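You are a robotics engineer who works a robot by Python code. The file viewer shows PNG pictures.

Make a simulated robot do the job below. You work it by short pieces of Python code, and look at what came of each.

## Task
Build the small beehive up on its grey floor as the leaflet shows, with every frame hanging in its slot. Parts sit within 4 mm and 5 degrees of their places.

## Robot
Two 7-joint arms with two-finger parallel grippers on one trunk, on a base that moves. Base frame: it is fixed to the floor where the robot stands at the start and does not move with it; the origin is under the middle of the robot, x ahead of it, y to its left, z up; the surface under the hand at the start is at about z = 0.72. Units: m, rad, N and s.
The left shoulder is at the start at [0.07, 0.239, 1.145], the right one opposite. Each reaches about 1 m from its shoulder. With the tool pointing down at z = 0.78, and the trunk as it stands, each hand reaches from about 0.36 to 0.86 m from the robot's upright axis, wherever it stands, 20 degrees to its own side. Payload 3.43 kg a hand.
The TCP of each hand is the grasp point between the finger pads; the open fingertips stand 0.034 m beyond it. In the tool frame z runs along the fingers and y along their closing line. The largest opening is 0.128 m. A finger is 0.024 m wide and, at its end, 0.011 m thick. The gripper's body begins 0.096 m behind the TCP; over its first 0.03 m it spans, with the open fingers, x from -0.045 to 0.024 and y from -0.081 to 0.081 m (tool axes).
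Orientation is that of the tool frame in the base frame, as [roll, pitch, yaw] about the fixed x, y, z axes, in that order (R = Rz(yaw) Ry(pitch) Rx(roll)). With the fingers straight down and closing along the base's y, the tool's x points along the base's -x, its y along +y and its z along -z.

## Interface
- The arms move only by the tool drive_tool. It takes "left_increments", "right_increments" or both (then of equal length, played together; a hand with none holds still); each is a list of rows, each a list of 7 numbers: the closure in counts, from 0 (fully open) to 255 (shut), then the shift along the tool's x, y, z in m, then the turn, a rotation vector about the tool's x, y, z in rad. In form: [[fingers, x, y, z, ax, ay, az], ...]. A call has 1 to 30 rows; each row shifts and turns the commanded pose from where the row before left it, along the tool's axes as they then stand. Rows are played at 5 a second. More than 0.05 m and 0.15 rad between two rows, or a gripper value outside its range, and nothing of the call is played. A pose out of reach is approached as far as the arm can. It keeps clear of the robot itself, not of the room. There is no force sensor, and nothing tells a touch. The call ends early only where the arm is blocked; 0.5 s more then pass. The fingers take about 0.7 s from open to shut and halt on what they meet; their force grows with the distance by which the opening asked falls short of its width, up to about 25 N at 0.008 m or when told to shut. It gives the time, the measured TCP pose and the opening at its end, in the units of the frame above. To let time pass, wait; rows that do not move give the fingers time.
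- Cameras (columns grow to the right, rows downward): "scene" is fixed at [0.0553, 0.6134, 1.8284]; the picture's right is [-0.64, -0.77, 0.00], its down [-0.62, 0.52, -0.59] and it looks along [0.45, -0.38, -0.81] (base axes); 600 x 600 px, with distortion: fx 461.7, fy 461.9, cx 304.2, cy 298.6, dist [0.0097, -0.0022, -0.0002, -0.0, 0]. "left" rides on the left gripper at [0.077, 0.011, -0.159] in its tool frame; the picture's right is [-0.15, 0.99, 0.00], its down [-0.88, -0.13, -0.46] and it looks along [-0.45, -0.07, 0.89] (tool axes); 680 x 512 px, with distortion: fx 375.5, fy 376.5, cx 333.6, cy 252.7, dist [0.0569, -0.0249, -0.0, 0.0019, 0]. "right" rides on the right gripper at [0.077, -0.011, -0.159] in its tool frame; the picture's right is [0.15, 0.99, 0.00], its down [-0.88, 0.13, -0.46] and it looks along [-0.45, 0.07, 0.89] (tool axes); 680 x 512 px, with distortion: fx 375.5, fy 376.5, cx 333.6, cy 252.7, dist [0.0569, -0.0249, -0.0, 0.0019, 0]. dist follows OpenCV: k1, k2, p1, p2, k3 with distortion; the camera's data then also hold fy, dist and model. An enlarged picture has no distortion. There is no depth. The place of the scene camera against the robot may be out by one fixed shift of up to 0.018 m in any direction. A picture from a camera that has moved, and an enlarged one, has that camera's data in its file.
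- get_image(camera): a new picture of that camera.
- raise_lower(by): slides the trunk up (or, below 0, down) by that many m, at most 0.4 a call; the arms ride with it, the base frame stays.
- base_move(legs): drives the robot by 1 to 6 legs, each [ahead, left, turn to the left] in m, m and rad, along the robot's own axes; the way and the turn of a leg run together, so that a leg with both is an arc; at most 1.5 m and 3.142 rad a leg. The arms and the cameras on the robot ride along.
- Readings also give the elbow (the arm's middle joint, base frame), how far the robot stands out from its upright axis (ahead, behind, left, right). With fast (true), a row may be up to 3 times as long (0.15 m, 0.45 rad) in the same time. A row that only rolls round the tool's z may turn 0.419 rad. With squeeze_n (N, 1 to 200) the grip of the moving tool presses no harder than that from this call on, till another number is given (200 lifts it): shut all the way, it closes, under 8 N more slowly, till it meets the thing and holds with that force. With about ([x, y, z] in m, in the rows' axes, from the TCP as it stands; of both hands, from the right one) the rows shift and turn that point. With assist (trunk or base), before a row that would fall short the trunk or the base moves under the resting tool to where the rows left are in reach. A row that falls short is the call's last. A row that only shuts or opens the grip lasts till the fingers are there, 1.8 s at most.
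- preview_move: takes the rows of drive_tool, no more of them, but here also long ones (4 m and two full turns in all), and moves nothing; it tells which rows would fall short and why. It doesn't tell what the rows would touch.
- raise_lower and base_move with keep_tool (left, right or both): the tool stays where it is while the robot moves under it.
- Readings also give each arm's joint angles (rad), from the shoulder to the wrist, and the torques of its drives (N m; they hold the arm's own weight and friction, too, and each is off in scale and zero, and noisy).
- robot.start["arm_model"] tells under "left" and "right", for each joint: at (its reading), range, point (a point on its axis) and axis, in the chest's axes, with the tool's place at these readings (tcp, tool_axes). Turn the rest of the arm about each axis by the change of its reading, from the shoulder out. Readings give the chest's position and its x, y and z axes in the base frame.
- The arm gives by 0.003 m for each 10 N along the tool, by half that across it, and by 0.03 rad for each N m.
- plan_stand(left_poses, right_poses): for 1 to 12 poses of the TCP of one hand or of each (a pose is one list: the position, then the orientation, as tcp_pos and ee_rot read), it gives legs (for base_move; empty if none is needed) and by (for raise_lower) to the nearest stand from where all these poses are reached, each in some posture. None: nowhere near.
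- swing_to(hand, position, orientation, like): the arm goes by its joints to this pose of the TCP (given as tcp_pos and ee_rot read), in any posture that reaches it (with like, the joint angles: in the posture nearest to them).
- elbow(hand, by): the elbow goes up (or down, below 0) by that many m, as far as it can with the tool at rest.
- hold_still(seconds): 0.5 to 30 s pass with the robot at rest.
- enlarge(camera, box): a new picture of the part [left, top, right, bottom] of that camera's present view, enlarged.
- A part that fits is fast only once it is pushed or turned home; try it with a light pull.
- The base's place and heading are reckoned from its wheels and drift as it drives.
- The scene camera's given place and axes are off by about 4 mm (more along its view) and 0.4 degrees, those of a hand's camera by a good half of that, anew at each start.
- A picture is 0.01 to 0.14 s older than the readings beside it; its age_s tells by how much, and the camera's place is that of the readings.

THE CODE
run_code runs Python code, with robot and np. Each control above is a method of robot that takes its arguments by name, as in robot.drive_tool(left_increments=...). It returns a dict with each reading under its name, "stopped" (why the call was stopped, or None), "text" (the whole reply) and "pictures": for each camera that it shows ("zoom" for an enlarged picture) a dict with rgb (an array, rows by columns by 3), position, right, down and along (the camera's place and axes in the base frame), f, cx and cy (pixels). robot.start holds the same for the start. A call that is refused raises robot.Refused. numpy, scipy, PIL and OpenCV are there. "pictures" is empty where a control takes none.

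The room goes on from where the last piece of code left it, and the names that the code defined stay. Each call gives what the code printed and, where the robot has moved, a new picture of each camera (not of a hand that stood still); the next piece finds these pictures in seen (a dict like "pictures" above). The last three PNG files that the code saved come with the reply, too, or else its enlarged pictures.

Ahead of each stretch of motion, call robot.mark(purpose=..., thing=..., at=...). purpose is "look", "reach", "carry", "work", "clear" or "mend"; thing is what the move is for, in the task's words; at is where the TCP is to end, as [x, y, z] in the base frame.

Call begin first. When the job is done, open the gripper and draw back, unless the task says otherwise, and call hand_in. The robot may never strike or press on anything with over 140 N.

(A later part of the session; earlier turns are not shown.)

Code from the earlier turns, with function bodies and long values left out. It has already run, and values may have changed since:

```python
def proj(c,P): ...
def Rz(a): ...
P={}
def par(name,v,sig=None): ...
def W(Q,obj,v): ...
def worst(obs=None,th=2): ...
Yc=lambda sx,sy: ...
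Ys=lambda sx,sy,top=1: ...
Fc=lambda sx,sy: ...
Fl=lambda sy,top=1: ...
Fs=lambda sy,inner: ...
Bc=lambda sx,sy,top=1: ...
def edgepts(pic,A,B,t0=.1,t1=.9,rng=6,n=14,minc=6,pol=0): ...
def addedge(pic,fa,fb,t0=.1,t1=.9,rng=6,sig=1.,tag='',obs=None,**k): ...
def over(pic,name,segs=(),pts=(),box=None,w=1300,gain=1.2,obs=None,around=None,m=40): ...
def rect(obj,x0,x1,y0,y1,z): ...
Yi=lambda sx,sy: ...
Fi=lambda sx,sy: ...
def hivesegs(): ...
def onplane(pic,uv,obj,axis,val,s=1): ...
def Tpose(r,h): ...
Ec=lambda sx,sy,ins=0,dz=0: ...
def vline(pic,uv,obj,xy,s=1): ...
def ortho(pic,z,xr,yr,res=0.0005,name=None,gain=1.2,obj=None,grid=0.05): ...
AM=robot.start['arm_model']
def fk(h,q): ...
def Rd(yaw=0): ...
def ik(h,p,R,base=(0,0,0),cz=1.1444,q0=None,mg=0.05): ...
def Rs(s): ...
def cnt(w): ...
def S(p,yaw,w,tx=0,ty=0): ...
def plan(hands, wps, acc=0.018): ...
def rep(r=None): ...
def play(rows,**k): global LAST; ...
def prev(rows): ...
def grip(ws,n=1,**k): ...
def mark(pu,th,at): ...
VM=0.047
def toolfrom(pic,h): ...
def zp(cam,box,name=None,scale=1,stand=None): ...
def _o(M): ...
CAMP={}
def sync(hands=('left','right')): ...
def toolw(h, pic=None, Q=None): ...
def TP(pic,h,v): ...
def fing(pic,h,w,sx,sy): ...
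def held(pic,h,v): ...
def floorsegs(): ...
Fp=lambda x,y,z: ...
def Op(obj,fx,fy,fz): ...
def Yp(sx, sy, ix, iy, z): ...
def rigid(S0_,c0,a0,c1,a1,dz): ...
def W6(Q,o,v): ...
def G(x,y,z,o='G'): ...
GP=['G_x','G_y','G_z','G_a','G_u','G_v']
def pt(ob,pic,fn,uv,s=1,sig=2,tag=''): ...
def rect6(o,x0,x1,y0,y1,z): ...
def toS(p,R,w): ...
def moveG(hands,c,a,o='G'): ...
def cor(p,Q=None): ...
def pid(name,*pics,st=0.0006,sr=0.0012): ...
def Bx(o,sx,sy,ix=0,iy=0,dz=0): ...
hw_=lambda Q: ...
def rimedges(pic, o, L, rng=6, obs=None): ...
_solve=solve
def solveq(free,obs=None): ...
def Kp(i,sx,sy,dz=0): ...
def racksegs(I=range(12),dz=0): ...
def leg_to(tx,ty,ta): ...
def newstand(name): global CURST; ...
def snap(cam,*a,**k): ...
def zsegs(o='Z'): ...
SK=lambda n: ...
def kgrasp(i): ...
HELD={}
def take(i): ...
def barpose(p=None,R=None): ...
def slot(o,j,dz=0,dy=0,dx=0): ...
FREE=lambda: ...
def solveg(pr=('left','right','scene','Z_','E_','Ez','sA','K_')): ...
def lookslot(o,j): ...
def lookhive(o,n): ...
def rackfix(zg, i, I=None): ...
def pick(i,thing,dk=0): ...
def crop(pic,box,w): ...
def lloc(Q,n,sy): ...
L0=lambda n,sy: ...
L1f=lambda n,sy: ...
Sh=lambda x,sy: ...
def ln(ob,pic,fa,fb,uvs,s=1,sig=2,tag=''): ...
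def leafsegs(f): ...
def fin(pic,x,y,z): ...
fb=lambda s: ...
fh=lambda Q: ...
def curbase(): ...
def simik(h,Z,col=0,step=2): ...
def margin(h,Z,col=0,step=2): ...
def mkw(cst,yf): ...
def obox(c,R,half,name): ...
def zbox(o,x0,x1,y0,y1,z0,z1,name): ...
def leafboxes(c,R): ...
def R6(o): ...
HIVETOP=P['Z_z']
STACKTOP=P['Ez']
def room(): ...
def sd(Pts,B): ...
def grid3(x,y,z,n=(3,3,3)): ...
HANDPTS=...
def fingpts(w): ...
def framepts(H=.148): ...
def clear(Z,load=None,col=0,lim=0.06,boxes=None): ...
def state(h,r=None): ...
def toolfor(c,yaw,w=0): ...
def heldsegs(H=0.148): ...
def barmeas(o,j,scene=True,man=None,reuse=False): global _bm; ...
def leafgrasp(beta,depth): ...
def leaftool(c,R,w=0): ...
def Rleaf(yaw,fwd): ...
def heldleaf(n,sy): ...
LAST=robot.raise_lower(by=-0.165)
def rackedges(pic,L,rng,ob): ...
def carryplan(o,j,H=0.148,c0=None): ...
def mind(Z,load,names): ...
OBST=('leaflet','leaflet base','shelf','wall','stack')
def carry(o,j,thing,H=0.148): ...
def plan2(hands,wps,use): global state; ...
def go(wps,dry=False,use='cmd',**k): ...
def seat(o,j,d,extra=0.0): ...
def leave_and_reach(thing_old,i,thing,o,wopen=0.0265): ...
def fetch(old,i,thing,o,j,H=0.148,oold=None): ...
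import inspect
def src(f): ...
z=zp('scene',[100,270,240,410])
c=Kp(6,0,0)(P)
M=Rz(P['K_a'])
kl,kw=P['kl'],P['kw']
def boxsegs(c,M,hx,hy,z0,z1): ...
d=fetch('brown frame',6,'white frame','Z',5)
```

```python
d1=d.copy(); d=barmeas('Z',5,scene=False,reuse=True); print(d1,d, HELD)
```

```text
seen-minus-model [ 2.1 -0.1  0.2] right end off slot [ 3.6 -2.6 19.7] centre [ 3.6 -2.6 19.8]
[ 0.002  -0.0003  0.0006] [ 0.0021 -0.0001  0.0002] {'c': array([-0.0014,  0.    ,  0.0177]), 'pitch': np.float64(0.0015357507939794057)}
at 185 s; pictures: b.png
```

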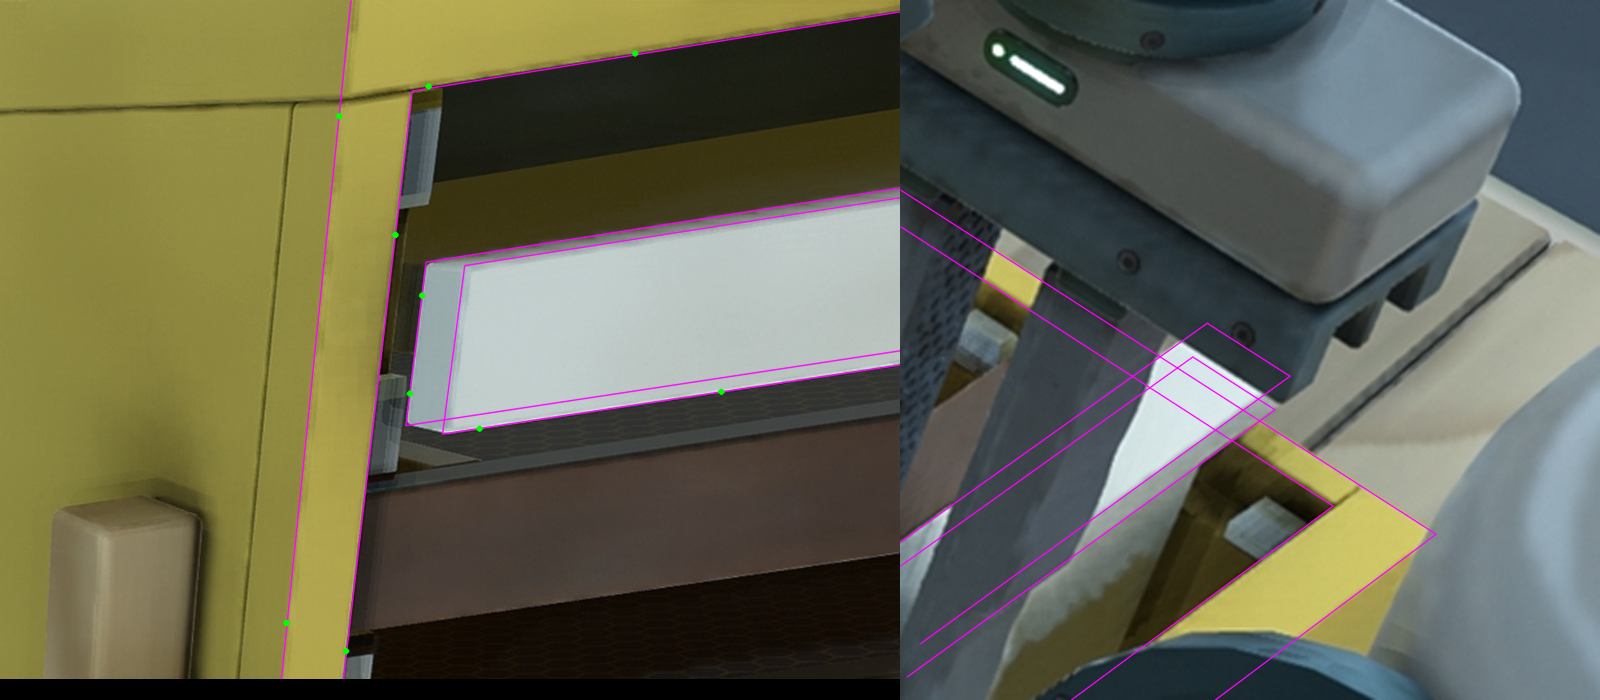

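```python
d=np.array([0.0017,-0.0004,0.0002])
mark('carry','white frame',slot('Z',5,0.016)); seat('Z',5,d); lookslot('Z',5)
```

```text
5 rows left err [ 1.5  2.2  1.1  0.5  1.6 -1.8] w 0.0198
bar [ 1.6  2.2 -2.9]
at 187 s; pictures: scene, left, b.png, c.png
```

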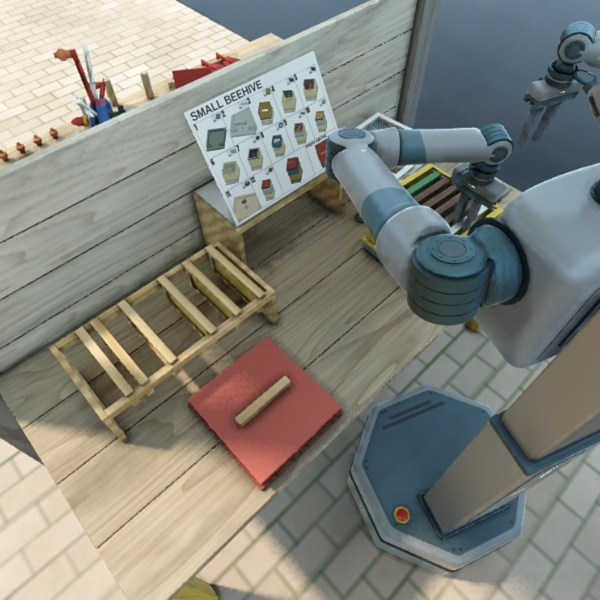

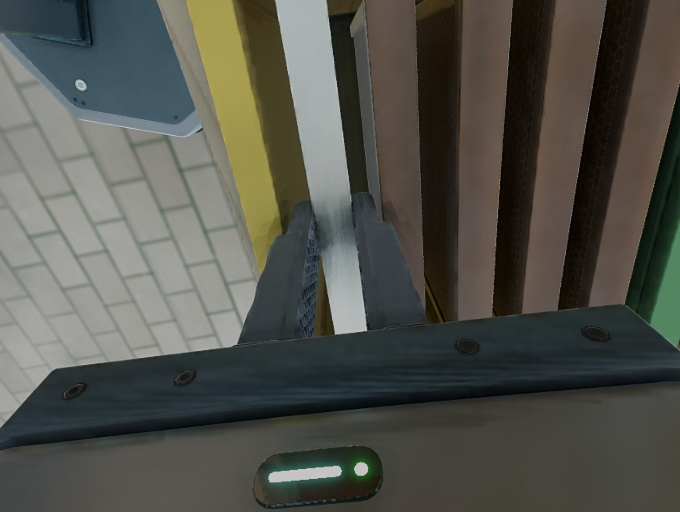

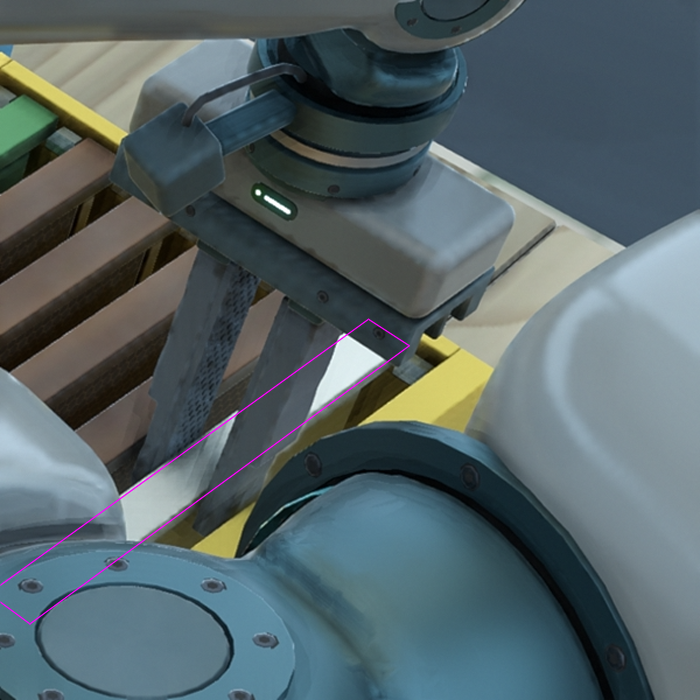

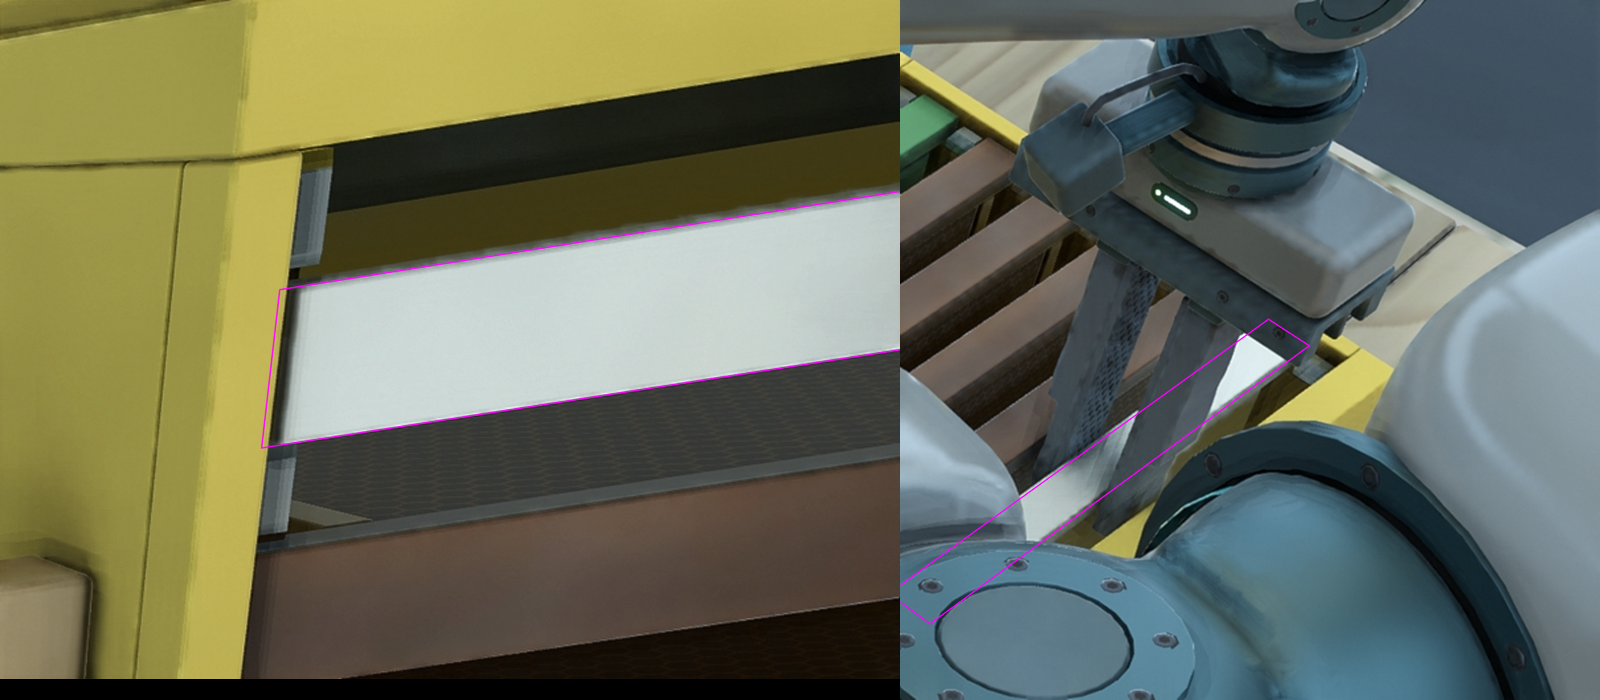

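```python
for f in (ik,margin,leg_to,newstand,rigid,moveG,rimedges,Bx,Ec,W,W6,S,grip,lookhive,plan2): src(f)
rep(); print({k:round(v,4) for k,v in P.items() if k[0] in 'EZ' or k in('hx','hy','wt','wr')})
```

```text
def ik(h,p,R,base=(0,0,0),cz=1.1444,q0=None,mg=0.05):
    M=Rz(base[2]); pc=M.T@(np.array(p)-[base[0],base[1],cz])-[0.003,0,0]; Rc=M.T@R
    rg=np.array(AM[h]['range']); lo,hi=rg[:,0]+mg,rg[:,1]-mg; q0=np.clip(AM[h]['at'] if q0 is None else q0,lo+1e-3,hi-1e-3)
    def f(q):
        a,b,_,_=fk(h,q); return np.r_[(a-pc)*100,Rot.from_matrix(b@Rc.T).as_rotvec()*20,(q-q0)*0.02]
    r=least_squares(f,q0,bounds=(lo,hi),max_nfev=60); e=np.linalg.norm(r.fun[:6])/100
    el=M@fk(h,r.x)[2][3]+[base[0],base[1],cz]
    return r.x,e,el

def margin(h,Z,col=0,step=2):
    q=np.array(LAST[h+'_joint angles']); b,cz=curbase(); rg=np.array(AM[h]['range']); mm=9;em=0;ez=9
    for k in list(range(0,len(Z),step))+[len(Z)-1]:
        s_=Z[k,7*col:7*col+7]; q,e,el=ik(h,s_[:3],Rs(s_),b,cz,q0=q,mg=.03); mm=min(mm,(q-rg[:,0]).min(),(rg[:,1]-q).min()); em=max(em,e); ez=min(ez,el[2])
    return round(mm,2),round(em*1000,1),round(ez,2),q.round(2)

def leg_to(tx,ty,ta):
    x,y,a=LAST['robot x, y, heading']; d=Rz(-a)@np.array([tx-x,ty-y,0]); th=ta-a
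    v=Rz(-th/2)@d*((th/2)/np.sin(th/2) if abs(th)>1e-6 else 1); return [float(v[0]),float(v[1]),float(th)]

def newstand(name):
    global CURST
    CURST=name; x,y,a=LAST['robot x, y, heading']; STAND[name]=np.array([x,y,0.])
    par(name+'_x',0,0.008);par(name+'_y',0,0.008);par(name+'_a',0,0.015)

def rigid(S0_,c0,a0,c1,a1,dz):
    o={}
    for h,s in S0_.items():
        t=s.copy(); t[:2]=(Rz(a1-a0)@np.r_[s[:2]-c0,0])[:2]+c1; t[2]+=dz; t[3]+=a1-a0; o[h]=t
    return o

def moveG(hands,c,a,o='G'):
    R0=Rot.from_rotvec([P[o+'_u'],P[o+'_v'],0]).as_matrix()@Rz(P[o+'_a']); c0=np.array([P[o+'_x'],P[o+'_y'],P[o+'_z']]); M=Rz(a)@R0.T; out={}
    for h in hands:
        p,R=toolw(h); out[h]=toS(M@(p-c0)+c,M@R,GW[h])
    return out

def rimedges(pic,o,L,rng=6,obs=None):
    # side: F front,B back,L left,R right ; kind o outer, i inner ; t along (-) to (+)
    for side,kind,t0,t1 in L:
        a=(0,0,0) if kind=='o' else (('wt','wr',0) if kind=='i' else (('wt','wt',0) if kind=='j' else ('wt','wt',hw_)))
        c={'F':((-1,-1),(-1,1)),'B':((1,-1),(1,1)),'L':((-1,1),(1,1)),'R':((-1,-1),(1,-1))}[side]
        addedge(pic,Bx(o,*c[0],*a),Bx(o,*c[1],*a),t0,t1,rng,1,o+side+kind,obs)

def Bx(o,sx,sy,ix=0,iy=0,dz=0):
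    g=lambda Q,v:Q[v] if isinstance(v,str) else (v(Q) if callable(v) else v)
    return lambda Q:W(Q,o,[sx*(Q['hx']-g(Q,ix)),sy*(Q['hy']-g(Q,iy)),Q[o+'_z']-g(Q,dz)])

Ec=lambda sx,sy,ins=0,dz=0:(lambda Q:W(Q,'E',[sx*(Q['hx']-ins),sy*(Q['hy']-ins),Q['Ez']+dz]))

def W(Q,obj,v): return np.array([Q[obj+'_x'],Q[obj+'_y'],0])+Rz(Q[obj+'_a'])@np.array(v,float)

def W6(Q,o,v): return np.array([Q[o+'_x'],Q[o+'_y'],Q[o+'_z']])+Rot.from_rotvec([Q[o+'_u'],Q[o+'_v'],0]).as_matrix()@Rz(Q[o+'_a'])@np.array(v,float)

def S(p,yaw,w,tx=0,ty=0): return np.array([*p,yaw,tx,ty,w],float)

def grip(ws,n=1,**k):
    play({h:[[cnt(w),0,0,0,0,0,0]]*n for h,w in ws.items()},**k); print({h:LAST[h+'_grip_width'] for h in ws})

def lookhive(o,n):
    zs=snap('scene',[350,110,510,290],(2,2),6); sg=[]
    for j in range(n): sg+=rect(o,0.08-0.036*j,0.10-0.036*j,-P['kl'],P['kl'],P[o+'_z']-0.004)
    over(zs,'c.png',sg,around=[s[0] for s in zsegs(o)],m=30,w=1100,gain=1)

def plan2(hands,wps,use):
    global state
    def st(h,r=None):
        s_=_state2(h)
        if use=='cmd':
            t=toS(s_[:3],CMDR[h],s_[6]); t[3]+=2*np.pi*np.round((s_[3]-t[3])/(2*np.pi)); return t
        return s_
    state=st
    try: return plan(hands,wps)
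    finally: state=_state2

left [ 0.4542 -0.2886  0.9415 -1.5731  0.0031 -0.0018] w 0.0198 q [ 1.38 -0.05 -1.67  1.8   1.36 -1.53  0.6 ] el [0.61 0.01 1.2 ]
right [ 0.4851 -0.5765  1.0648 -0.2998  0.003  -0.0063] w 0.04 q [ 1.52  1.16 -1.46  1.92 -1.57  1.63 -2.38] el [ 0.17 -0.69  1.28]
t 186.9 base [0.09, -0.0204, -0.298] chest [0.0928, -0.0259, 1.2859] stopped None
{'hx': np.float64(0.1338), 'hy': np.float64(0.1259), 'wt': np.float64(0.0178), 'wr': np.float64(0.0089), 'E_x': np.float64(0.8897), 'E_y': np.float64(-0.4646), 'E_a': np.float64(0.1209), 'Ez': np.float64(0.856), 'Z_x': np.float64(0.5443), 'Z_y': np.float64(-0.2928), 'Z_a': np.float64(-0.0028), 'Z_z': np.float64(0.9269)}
at 187 s; pictures: none, as the robot has not moved
```

```python
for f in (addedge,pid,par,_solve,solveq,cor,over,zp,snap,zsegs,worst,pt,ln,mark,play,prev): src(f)
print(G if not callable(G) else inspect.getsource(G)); print(GP); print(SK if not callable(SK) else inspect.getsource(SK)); print(HIVETOP,STACKTOP,OBST,HANDPTS.min(0),HANDPTS.max(0))
```

```text
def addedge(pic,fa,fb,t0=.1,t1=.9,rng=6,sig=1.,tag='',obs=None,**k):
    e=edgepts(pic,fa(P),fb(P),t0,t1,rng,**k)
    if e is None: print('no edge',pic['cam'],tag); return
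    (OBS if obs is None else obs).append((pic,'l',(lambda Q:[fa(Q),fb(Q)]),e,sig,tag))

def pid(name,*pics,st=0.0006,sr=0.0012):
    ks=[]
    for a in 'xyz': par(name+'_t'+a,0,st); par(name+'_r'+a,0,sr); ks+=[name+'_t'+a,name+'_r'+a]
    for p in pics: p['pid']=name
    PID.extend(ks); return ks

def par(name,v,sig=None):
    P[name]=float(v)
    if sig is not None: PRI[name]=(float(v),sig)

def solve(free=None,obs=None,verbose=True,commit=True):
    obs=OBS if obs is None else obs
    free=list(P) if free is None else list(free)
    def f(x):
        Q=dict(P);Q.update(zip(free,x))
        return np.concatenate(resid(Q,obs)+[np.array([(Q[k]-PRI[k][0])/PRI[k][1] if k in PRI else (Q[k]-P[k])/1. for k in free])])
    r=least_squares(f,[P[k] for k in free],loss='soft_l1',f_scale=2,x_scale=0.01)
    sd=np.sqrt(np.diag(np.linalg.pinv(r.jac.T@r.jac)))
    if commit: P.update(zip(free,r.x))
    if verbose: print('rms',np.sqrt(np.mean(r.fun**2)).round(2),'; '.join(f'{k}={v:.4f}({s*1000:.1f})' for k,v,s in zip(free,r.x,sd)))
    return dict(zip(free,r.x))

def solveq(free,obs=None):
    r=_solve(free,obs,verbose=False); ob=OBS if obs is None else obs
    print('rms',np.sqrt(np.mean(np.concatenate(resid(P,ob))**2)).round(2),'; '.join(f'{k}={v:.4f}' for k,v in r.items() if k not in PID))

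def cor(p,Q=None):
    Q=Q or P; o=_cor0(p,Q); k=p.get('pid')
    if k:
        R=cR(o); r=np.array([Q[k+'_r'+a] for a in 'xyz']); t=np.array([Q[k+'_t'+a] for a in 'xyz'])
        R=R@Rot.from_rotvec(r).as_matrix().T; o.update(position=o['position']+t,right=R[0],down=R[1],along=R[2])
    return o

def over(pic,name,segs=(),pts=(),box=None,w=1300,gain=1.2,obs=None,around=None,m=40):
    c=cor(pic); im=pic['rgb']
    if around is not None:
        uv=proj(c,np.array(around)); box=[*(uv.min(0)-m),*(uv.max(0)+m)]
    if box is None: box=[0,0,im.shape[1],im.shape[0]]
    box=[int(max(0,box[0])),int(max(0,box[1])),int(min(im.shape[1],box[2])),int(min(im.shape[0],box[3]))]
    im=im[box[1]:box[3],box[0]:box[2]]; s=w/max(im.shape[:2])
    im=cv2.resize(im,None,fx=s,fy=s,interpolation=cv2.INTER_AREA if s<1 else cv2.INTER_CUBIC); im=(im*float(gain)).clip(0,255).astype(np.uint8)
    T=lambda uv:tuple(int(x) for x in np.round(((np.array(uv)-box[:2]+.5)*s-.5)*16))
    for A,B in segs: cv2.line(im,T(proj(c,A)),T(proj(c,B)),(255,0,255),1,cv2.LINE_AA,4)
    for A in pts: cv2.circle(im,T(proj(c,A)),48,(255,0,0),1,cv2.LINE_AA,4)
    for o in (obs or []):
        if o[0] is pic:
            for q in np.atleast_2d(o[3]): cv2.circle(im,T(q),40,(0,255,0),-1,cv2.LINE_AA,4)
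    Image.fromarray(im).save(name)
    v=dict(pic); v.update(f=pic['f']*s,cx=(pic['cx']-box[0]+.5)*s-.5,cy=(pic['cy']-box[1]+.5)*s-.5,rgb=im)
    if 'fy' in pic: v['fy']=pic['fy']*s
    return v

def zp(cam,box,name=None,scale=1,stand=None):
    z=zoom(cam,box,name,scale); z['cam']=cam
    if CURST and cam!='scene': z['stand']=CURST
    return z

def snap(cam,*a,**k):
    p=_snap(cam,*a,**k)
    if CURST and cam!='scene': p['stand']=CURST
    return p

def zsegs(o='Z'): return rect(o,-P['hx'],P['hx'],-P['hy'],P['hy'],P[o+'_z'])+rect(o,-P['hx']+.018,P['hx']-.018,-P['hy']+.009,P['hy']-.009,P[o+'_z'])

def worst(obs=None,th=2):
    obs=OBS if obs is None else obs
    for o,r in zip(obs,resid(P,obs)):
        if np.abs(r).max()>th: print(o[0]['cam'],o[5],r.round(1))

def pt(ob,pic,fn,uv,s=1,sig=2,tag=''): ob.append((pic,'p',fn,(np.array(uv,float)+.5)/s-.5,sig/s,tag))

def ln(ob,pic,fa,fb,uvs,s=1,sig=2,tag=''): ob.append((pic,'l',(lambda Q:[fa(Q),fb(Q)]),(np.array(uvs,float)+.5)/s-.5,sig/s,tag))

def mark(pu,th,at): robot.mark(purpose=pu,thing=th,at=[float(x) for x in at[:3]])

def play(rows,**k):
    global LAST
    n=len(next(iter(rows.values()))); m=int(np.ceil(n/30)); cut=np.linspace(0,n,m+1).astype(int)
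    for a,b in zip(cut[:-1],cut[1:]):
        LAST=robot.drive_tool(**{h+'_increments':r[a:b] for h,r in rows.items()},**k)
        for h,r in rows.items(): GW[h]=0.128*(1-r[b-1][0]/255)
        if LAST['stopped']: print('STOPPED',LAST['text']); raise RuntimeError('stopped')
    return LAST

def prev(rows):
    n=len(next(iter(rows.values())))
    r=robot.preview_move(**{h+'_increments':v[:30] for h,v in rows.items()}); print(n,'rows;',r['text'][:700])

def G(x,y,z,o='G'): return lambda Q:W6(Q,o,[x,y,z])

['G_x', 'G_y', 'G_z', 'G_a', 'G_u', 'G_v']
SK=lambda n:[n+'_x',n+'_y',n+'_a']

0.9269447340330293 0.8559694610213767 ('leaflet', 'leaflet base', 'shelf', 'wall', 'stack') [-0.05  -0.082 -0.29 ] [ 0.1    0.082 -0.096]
at 187 s; pictures: none, as the robot has not moved
```

```python
cE=np.array([P['E_x'],P['E_y']]); cZ=np.array([P['Z_x'],P['Z_y']])
def two(c,a,z,w=0.04,off=0.117):
    return {h:S([*(c+(Rz(a)@[0,s*off,0])[:2]),z],a,w) for h,s in(('left',1),('right',-1))}
LR=('left','right')
seq=[two(np.array([.76,-.46]),.1,1.06),two(cE,.121,.98),two(cE,.121,.88),two(cE,.121,.85),two(cE,.121,.76),two(cE,.121,.9),two(cE-[.08,0],.1,1.09),two((cE+cZ)/2,.05,1.11),two(cZ,0,1.12),two(cZ,0,1.05),two(cZ,0,.96)]
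def test(b,cz,seq=seq):
    out=[]
    for h in LR:
        q=np.array(AM[h]['at']); rg=np.array(AM[h]['range']); mm=[];ee=[];el_=[]
        for s in seq:
            q,e,el=ik(h,s[h][:3],Rs(s[h]),b,cz,q0=q,mg=.03); mm.append(min((q-rg[:,0]).min(),(rg[:,1]-q).min())); ee.append(e*1000); el_.append(el)
        out.append(f"{h} mg {np.round(mm,2)} err {np.round(ee,0)} elz {np.min(np.array(el_)[:,2]):.2f}")
    print(b,cz,*out,sep='\n   ')
for b in((.15,-.35,0),(.15,-.33,-.1),(.12,-.30,-.15)):
    for cz in(1.2,1.285): test(b,cz)
```

```text
(0.15, -0.35, 0)
   1.2
   left mg [0.16 0.32 0.44 0.48 0.43 0.39 0.13 0.07 0.14 0.1  0.06] err [0. 0. 0. 0. 0. 0. 0. 0. 0. 0. 0.] elz 1.06
   right mg [0.14 0.3  0.35 0.34 0.27 0.36 0.13 0.12 0.26 0.22 0.19] err [0. 0. 0. 0. 0. 0. 0. 0. 0. 0. 0.] elz 1.07
(0.15, -0.35, 0)
   1.285
   left mg [0.2  0.39 0.45 0.43 0.31 0.46 0.15 0.08 0.09 0.06 0.1 ] err [0. 0. 0. 0. 0. 0. 0. 0. 0. 0. 0.] elz 1.11
   right mg [0.26 0.36 0.3  0.28 0.15 0.32 0.23 0.19 0.21 0.19 0.22] err [0. 0. 0. 0. 0. 0. 0. 0. 0. 0. 0.] elz 1.11
(0.15, -0.33, -0.1)
   1.2
   left mg [0.1  0.27 0.4  0.44 0.55 0.35 0.09 0.03 0.11 0.04 0.03] err [0. 0. 0. 0. 0. 0. 0. 0. 0. 0. 6.] elz 1.05
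   right mg [0.15 0.26 0.24 0.23 0.14 0.25 0.13 0.11 0.23 0.26 0.23] err [0. 0. 0. 0. 0. 0. 0. 0. 0. 0. 0.] elz 1.07
(0.15, -0.33, -0.1)
   1.285
   left mg [0.19 0.37 0.52 0.55 0.46 0.45 0.16 0.1  0.03 0.03 0.04] err [0. 0. 0. 0. 0. 0. 0. 0. 1. 6. 0.] elz 1.10
   right mg [0.27 0.25 0.18 0.15 0.03 0.22 0.42 0.42 0.25 0.23 0.26] err [0. 0. 0. 0. 5. 0. 0. 0. 0. 0. 0.] elz 1.13
(0.12, -0.3, -0.15)
   1.2
   left mg [0.12 0.3  0.43 0.47 0.49 0.38 0.09 0.03 0.1  0.11 0.08] err [0. 0. 0. 0. 0. 0. 0. 0. 0. 0. 0.] elz 1.06
   right mg [0.18 0.03 0.03 0.03 0.03 0.03 0.29 0.3  0.41 0.35 0.32] err [ 0.  1.  4.  6. 16.  3.  0.  0.  0.  0.  0.] elz 1.09
(0.12, -0.3, -0.15)
   1.285
   left mg [0.18 0.38 0.51 0.49 0.31 0.46 0.13 0.06 0.09 0.08 0.11] err [0. 0. 0. 0. 0. 0. 0. 0. 0. 0. 0.] elz 1.11
   right mg [0.3  0.03 0.03 0.03 0.03 0.03 0.38 0.44 0.34 0.32 0.35] err [ 0.  3. 12. 16. 32.  9.  0.  0.  0.  0.  0.] elz 1.13
at 187 s; pictures: none, as the robot has not moved
```

```python
for b in((.12,-.35,0.),(.12,-.35,0.06),(.14,-.35,0.08),(.10,-.35,0.05)):
    for cz in(1.285,): test(b,cz)
print(np.array(AM['left']['range']).round(2)); print([k for k in LAST if 'stand' in k or 'out' in k], LAST['text'][-900:])
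```

```text
(0.12, -0.35, 0.0)
   1.285
   left mg [0.19 0.41 0.36 0.32 0.14 0.37 0.16 0.09 0.1  0.15 0.19] err [ 0.  0.  0.  0. 10.  0.  0.  0.  0.  0.  0.] elz 1.12
   right mg [0.28 0.25 0.18 0.14 0.03 0.21 0.41 0.41 0.29 0.27 0.3 ] err [0. 0. 0. 0. 7. 0. 0. 0. 0. 0. 0.] elz 1.13
(0.12, -0.35, 0.06)
   1.285
   left mg [0.26 0.3  0.21 0.1  0.12 0.24 0.28 0.22 0.22 0.2  0.23] err [ 0.  0.  0.  1. 20.  0.  0.  0.  0.  0.  0.] elz 1.13
   right mg [0.27 0.3  0.24 0.21 0.03 0.25 0.21 0.16 0.19 0.22 0.25] err [0. 0. 0. 0. 0. 0. 0. 0. 0. 0. 0.] elz 1.12
(0.14, -0.35, 0.08)
   1.285
   left mg [0.25 0.33 0.27 0.23 0.09 0.28 0.19 0.12 0.13 0.15 0.19] err [ 0.  0.  0.  0. 11.  0.  0.  0.  0.  0.  0.] elz 1.13
   right mg [0.26 0.38 0.33 0.3  0.19 0.34 0.21 0.17 0.17 0.15 0.19] err [0. 0. 0. 0. 0. 0. 0. 0. 0. 0. 0.] elz 1.11
(0.1, -0.35, 0.05)
   1.285
   left mg [0.25 0.21 0.11 0.12 0.13 0.11 0.22 0.13 0.12 0.18 0.28] err [ 0.  0.  6. 11. 30.  4.  0.  0.  0.  0.  0.] elz 1.13
   right mg [0.27 0.21 0.13 0.08 0.03 0.16 0.4  0.39 0.3  0.29 0.32] err [ 0.  0.  0.  0. 12.  0.  0.  0.  0.  0.  0.] elz 1.13
[[-1.15  2.97]
 [-0.4   2.57]
 [-2.57  2.57]
 [ 0.03  2.51]
 [-2.86  2.86]
 [-2.01  2.01]
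 [-3.    3.  ]]
["left joints allow a turn about the tool's z of", 'stands out'] t: 186.9
left_tcp_pos: [0.4552, -0.2862, 0.9407]
left_ee_rot: [-3.141, -0.001, 1.578]
left_grip_width: 0.0198
left_joint angles: [1.375, -0.047, -1.669, 1.801, 1.356, -1.531, 0.595]
left_joint torques: [24.8, -3.07, 10.14, 0.64, 0.19, 0.04, -0.04]
left_elbow: [0.6104, 0.0138, 1.2002]
right_tcp_pos: [0.4883, -0.5725, 1.0641]
right_ee_rot: [3.136, 0.006, 2.853]
right_grip_width: 0.04
right_joint angles: [1.522, 1.157, -1.457, 1.925, -1.569, 1.632, -2.382]
right_joint torques: [17.4, 2.92, 10.54, 0.4, -0.01, 0.11, 0.08]
right_elbow: [0.1671, -0.6893, 1.2798]
left joints allow a turn about the tool's z of: [3.491, -2.618]
trunk travel left (down, up): [-0.762, 0.178]
robot x, y, heading: [0.09, -0.0204, -0.298]
stands out: [0.597, 0.299, 0.299, 0.697]
chest position: [0.0928, -0.0259, 1.2859]
chest axes: [[0.9563, -0.2924, -0.004], [0.2924, 0.9563, 0.0022], [0.0031, -0.0033, 1.0]]
at 187 s; pictures: none, as the robot has not moved
```

```python
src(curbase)
BST=np.array([.15,-.35,.04])
def viabase(Sd,b1,b0=None):
    # poses that the hands must have now so that they have Sd after the base has gone to b1
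    b0=np.array(curbase()[0]) if b0 is None else b0
    return rigid(Sd,b1[:2],b1[2],b0[:2],b0[2],0)
def basepath(Sd,b1,b0=None,n=16):
    b0=np.array(curbase()[0]) if b0 is None else b0; Z=[]
    for t in np.linspace(0,1,n):
        b=b0+(b1-b0)*t; s=rigid(Sd,b0[:2],b0[2],b[:2],b[2],0); Z.append(np.concatenate([s[h] for h in Sd]))
    return np.array(Z)
rdy=viabase(two(np.array([.76,-.46]),.1,1.05,0.04),BST); print(rdy)
s0=state('left'); r0=state('right')
w=[({'left':S([s0[0],s0[1],1.02],s0[3],0.0265)},0.03,0.03),(rdy,VM,0)]
rows,Z=go(w,dry=True)
for c in(0,1): clear(Z,None,c,.1); print(margin(LR[c],Z,c))
Zb=basepath(rdy,BST)
for c in(0,1): clear(Zb,None,c,.12)
def handgap(Z):
    m=9
    for s in Z:
        A=HANDPTS@Rs(s[:7]).T+s[:3];B=HANDPTS@Rs(s[7:]).T+s[7:10]; m=min(m,np.linalg.norm(A[:,None]-B[None],axis=2).min())
    return round(m,3)
print('gap between hands',handgap(Z)); print(leg_to(*BST))
```

```text
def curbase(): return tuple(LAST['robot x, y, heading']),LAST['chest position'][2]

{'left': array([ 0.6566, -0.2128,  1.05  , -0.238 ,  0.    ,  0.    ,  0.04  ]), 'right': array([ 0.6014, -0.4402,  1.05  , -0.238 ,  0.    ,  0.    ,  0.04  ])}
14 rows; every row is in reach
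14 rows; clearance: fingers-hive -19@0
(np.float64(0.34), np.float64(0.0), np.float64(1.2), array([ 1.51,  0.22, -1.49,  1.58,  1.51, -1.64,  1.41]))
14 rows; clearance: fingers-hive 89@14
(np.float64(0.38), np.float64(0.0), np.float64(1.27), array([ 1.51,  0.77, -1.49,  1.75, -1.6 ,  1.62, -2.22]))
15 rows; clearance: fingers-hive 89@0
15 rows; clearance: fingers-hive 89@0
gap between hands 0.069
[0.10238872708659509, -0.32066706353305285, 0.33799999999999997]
at 187 s; pictures: scene
```

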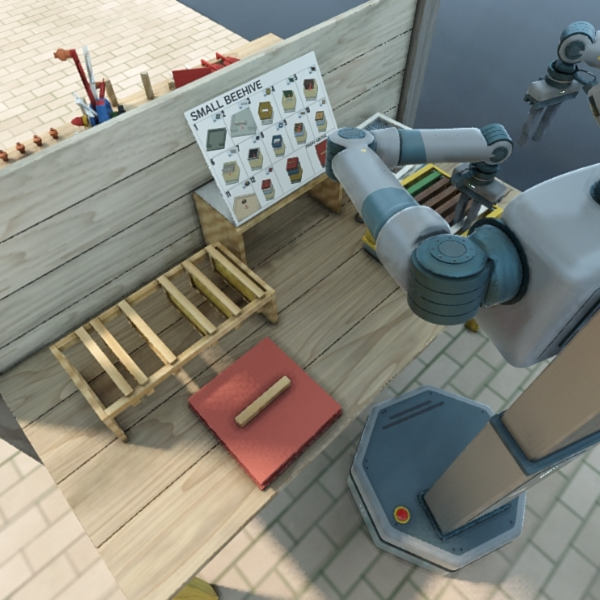

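```python
sync(['right']); sg=list(zsegs('Z'))
for j in range(6): sg+=rect('Z',0.08-0.036*j,0.10-0.036*j,-P['kl'],P['kl'],P['Z_z']-0.004)
over(CAMP['right'],'a.png',sg,w=1300)
uv=proj(cor(CAMP['right']),slot('Z',5,0,0.10)); print(uv)
z=zp('right',[max(0,uv[0]-60),max(0,uv[1]-60),min(680,uv[0]+60),uv[1]+60]); over(z,'b.png',sg,w=900)
```

```text
[878.6449  36.6127]
Traceback (most recent call last):
  File "code92", line 5, in <module>
    z=zp('right',[max(0,uv[0]-60),max(0,uv[1]-60),min(680,uv[0]+60),uv[1]+60]); over(z,'b.png',sg,w=900)
  File "code15", line 11, in zp
    z=zoom(cam,box,name,scale); z['cam']=cam
  File "code2", line 3, in zoom
    r=robot.enlarge(camera=cam,box=[int(b) for b in box]); z=r['pictures']['zoom']
Refused: 818 is not a number from 0 to 680
at 187 s; pictures: a.png
```

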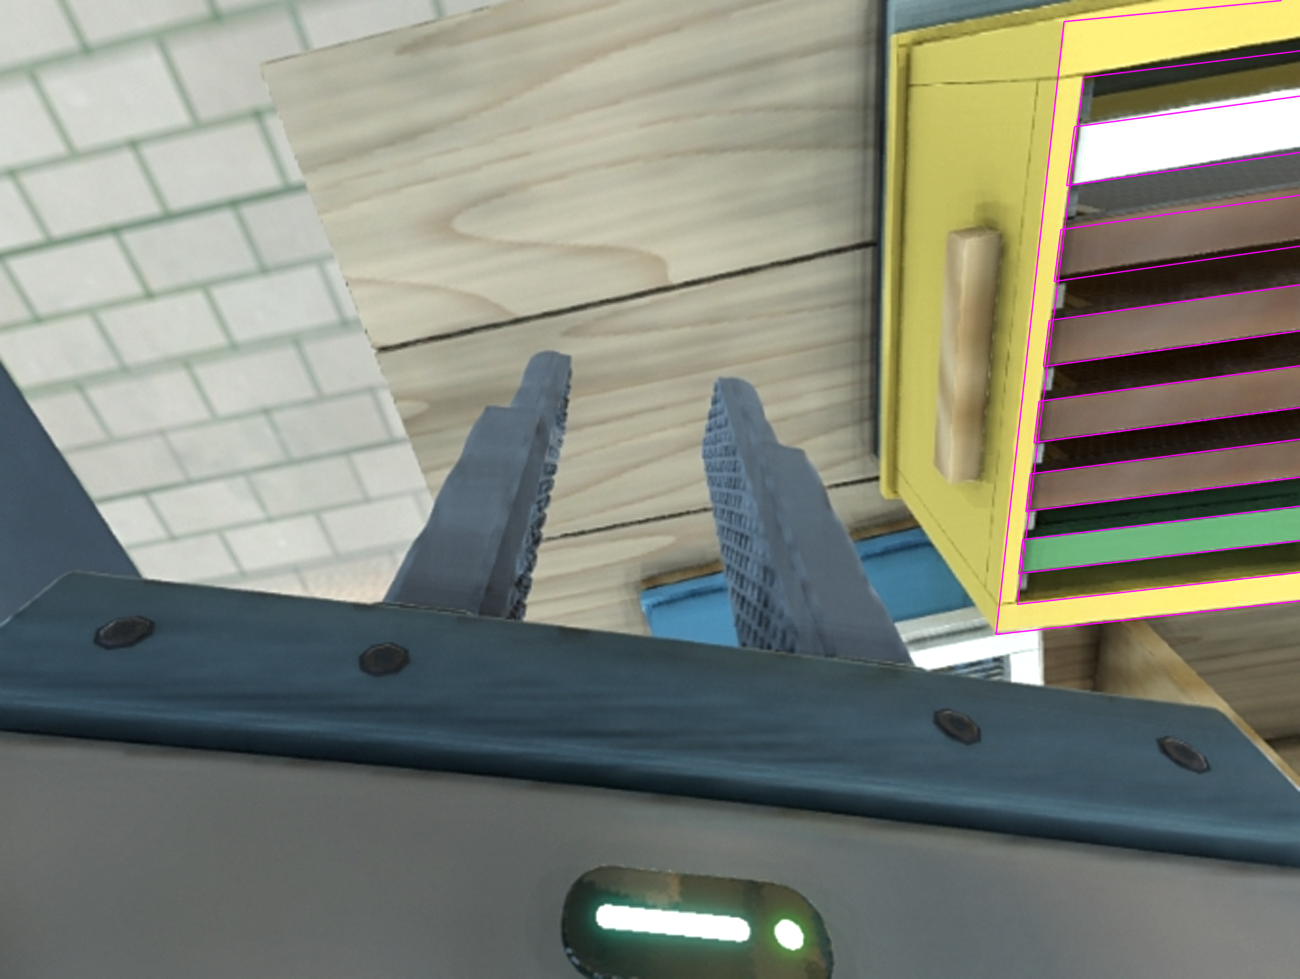

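```python
z=zp('left',[230,0,450,165]); ob=[]
for nm in('w','n'):
    par(nm+'b_x',0,.004);par(nm+'b_z',0,.01);par(nm+'b_p',0,.1)
def BB(nm,j,sx,y): return lambda Q:slot('Z',j,-0.004+Q[nm+'b_z']+Q[nm+'b_p']*y,y,sx*P['kw']+Q[nm+'b_x'])
for rg in(30,8):
    ob=[]
    for nm,j in(('w',5),('n',4)):
        for sx in(-1,1): addedge(z,BB(nm,j,sx,.03),BB(nm,j,sx,.09),0.05,.95,rg,1,nm+str(sx),ob)
    _solve([nm+k for nm in'wn' for k in('b_x','b_z','b_p')],ob)
over(z,'a.png',[(BB(nm,j,sx,0)(P),BB(nm,j,sx,.116)(P)) for nm,j in(('w',5),('n',4)) for sx in(-1,1)],obs=ob,w=1100)
```

```text
rms 0.17 wb_x=-0.0002(0.1); wb_z=0.0009(2.8); wb_p=0.0203(37.4); nb_x=-0.0015(0.2); nb_z=0.0002(1.7); nb_p=0.0010(17.7)
rms 0.19 wb_x=-0.0002(0.1); wb_z=0.0009(2.8); wb_p=0.0206(37.2); nb_x=-0.0015(0.2); nb_z=0.0002(1.7); nb_p=0.0008(17.7)
at 187 s; pictures: a.png
```

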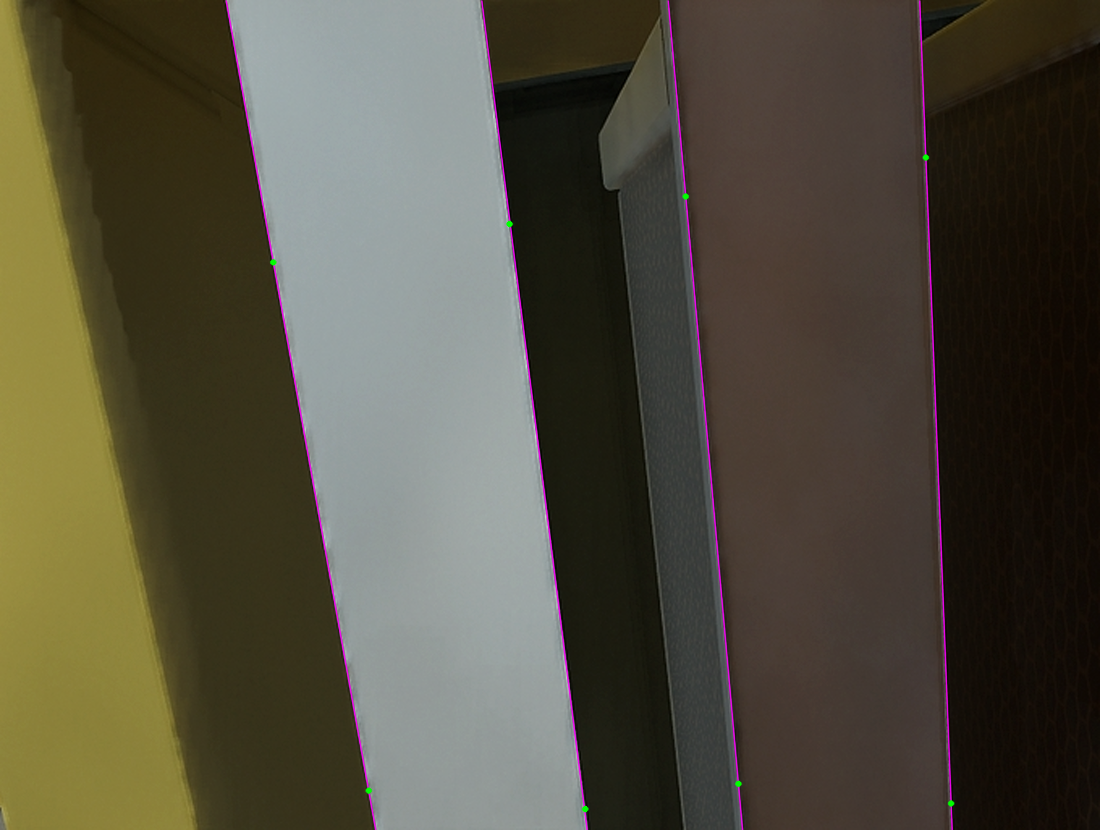

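```python
mark('clear','white frame',s0[:3]+[0,0,0.08]); grip({'left':0.0265})
exL=two(cE,P['E_a'],P['Ez']+0.026)['left']
mark('reach','excluder',exL); go(w)
lookhive('Z',6)
```

```text
{'left': 0.0263}
14 rows left err [ 0.7 -0.8 -0.2 -3.  -2.5  6.9] w 0.0395
14 rows right err [-0.7  1.3 -0.3  1.6  4.5  1.9] w 0.04
at 191 s; pictures: scene, right, left, c.png
```

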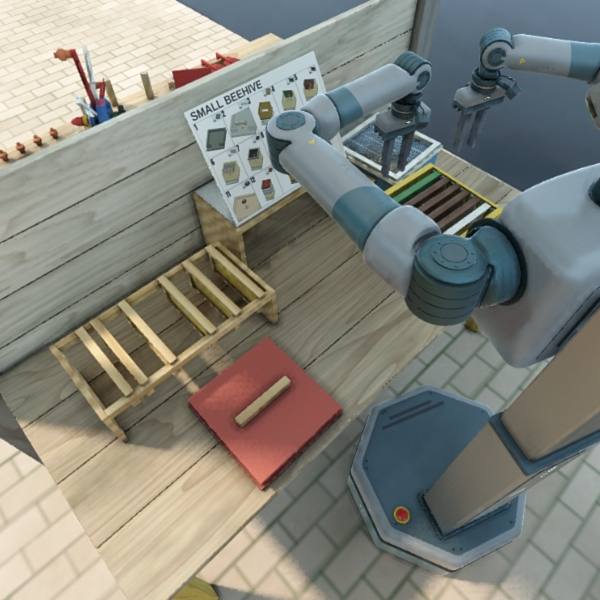

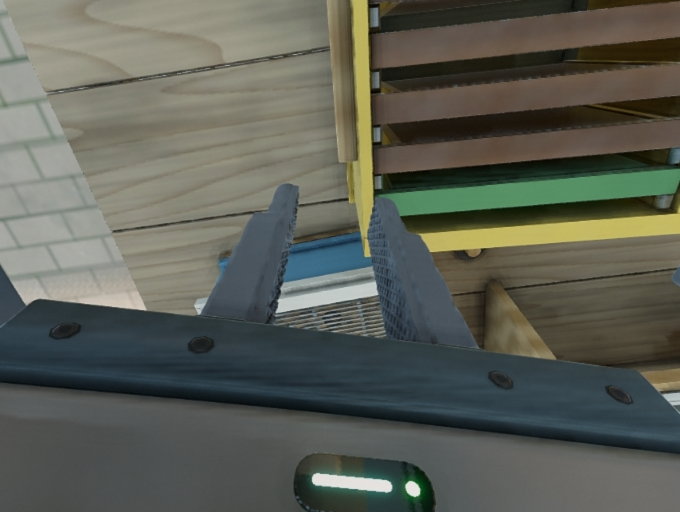

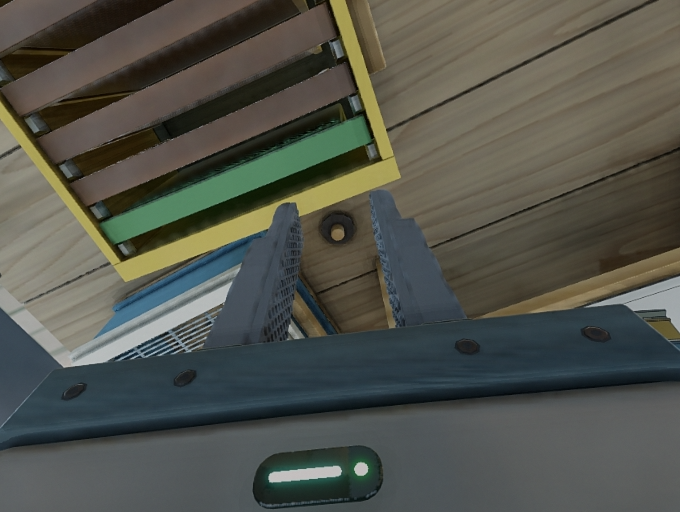

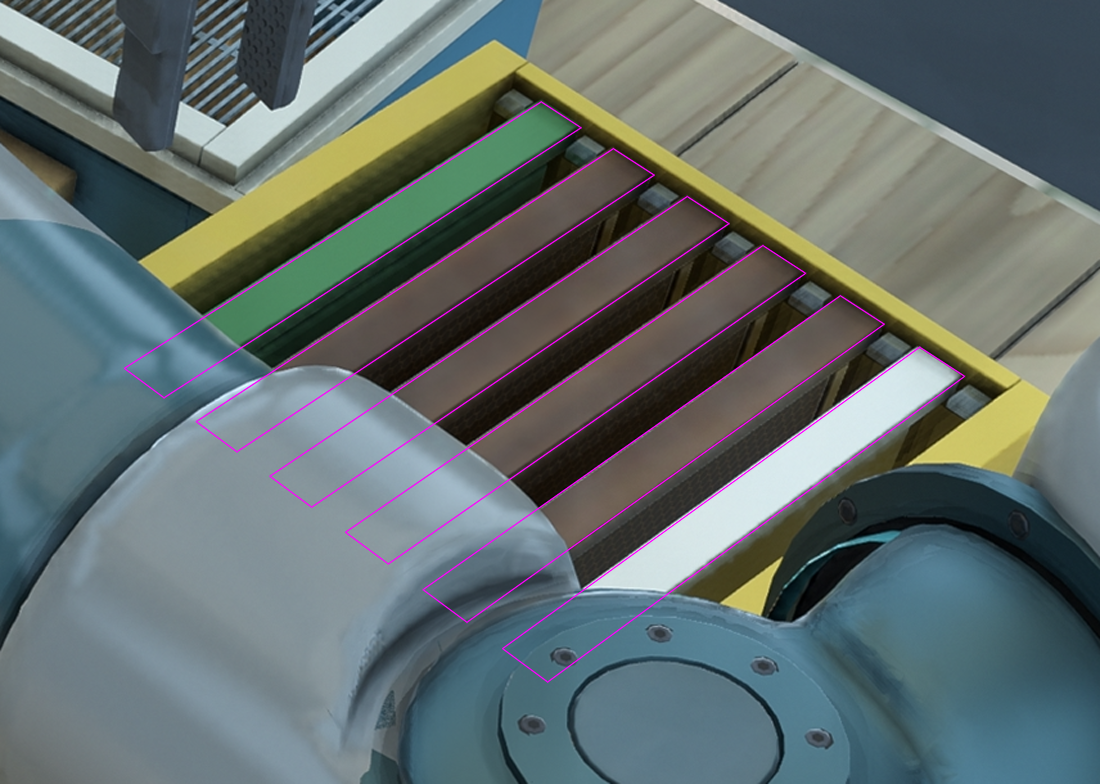

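```python
PLG_L=zp('left',[297,188,377,268],'a.png'); PLG_R=zp('right',[430,215,510,295],'b.png')
mark('reach','excluder',exL)
LAST=robot.base_move(legs=[leg_to(*BST)]); newstand('sD'); sync(); rep()
```

```text
left [ 0.7451 -0.3391  1.0504  0.0976 -0.0029  0.0066] w 0.0395 q [ 1.52  0.25 -1.48  1.62  1.52 -1.65  1.43] el [ 0.63 -0.02  1.27]
right [ 0.7665 -0.5716  1.051   0.103   0.0046  0.002 ] w 0.04 q [ 1.52  0.76 -1.48  1.78 -1.6   1.63 -2.19] el [ 0.56 -0.85  1.27]
t 194.4 base [0.1492, -0.3529, 0.032] chest [0.1544, -0.3481, 1.2843] stopped None
at 194 s; pictures: scene, right, left, a.png, b.png
```

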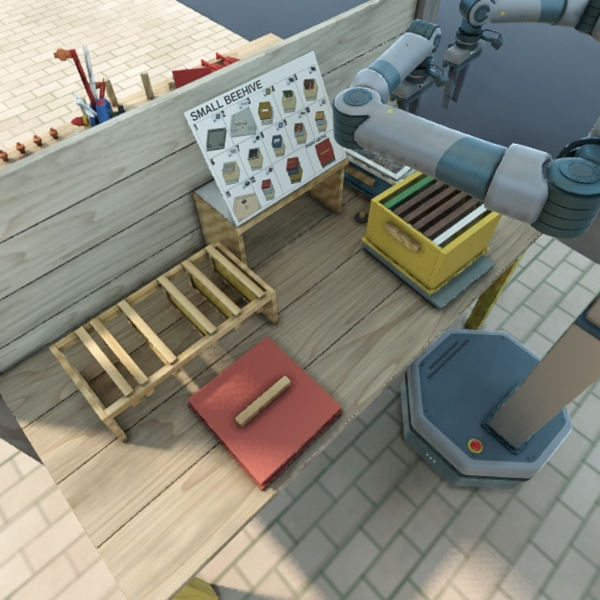

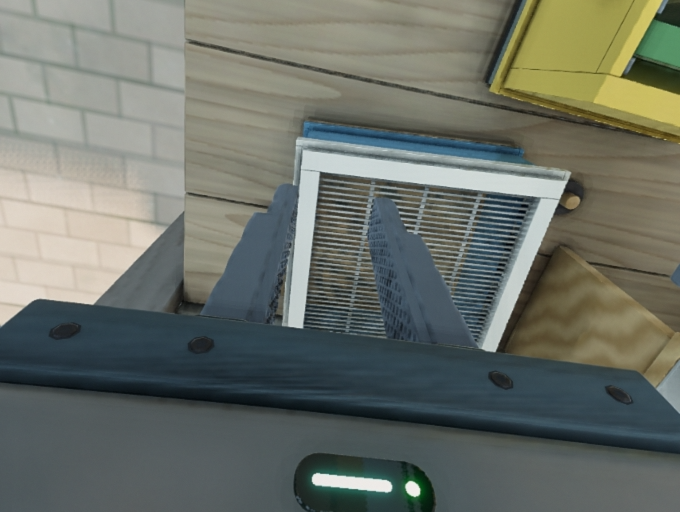

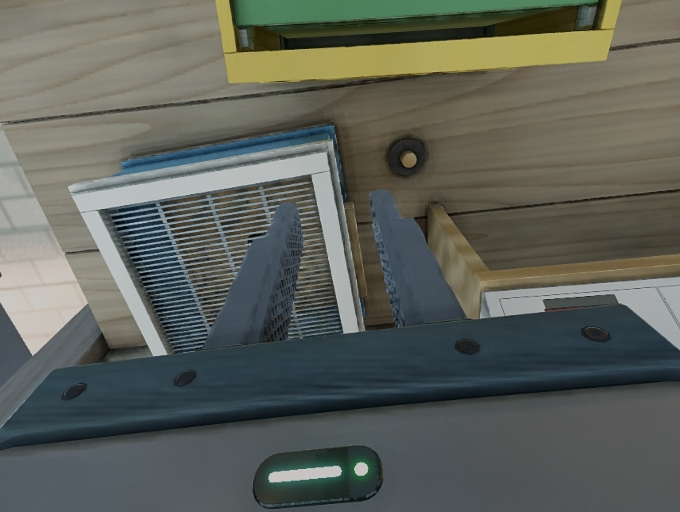

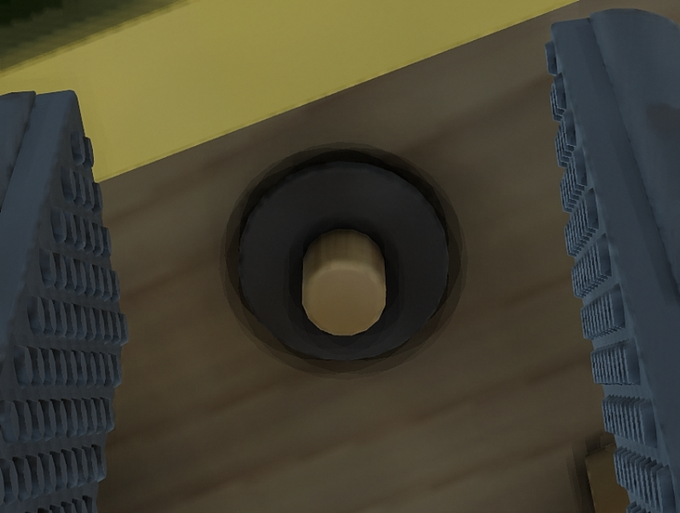

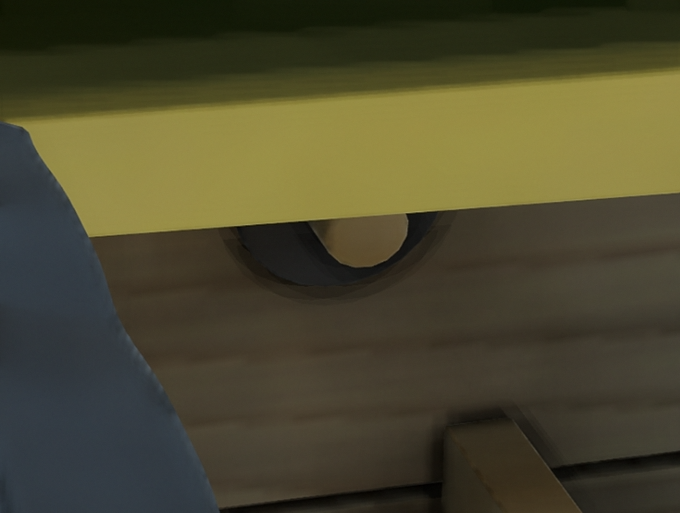

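```python
L1=snap('left',[40,0,640,360],(2,2),2.5); R1=snap('right',[260,0,680,360],(2,2),2.5); SC1=snap('scene',[340,140,520,320],(2,2),6)
PLG_L2=zp('left',[367,117,447,197]); PLG_R2=zp('right',[530,160,610,240])
par('E_z',P['Ez'])
def esegs(o='E'): return rect(o,-P['hx'],P['hx'],-P['hy'],P['hy'],P[o+'_z'])+rect(o,-P['hx']+.018,P['hx']-.018,-P['hy']+.018,P['hy']-.018,P[o+'_z'])
sg=zsegs('Z')+esegs()
over(L1,'a.png',sg,w=1400);over(R1,'b.png',sg,w=1200)
for j in range(6): sg+=rect('Z',0.08-0.036*j,0.10-0.036*j,-P['kl'],P['kl'],P['Z_z']-0.004)
over(SC1,'c.png',sg,w=1200,gain=1); print(L1['rgb'].shape,R1['rgb'].shape)
```

```text
(900, 1500, 3) (900, 1050, 3)
at 194 s; pictures: a.png, b.png, c.png
```

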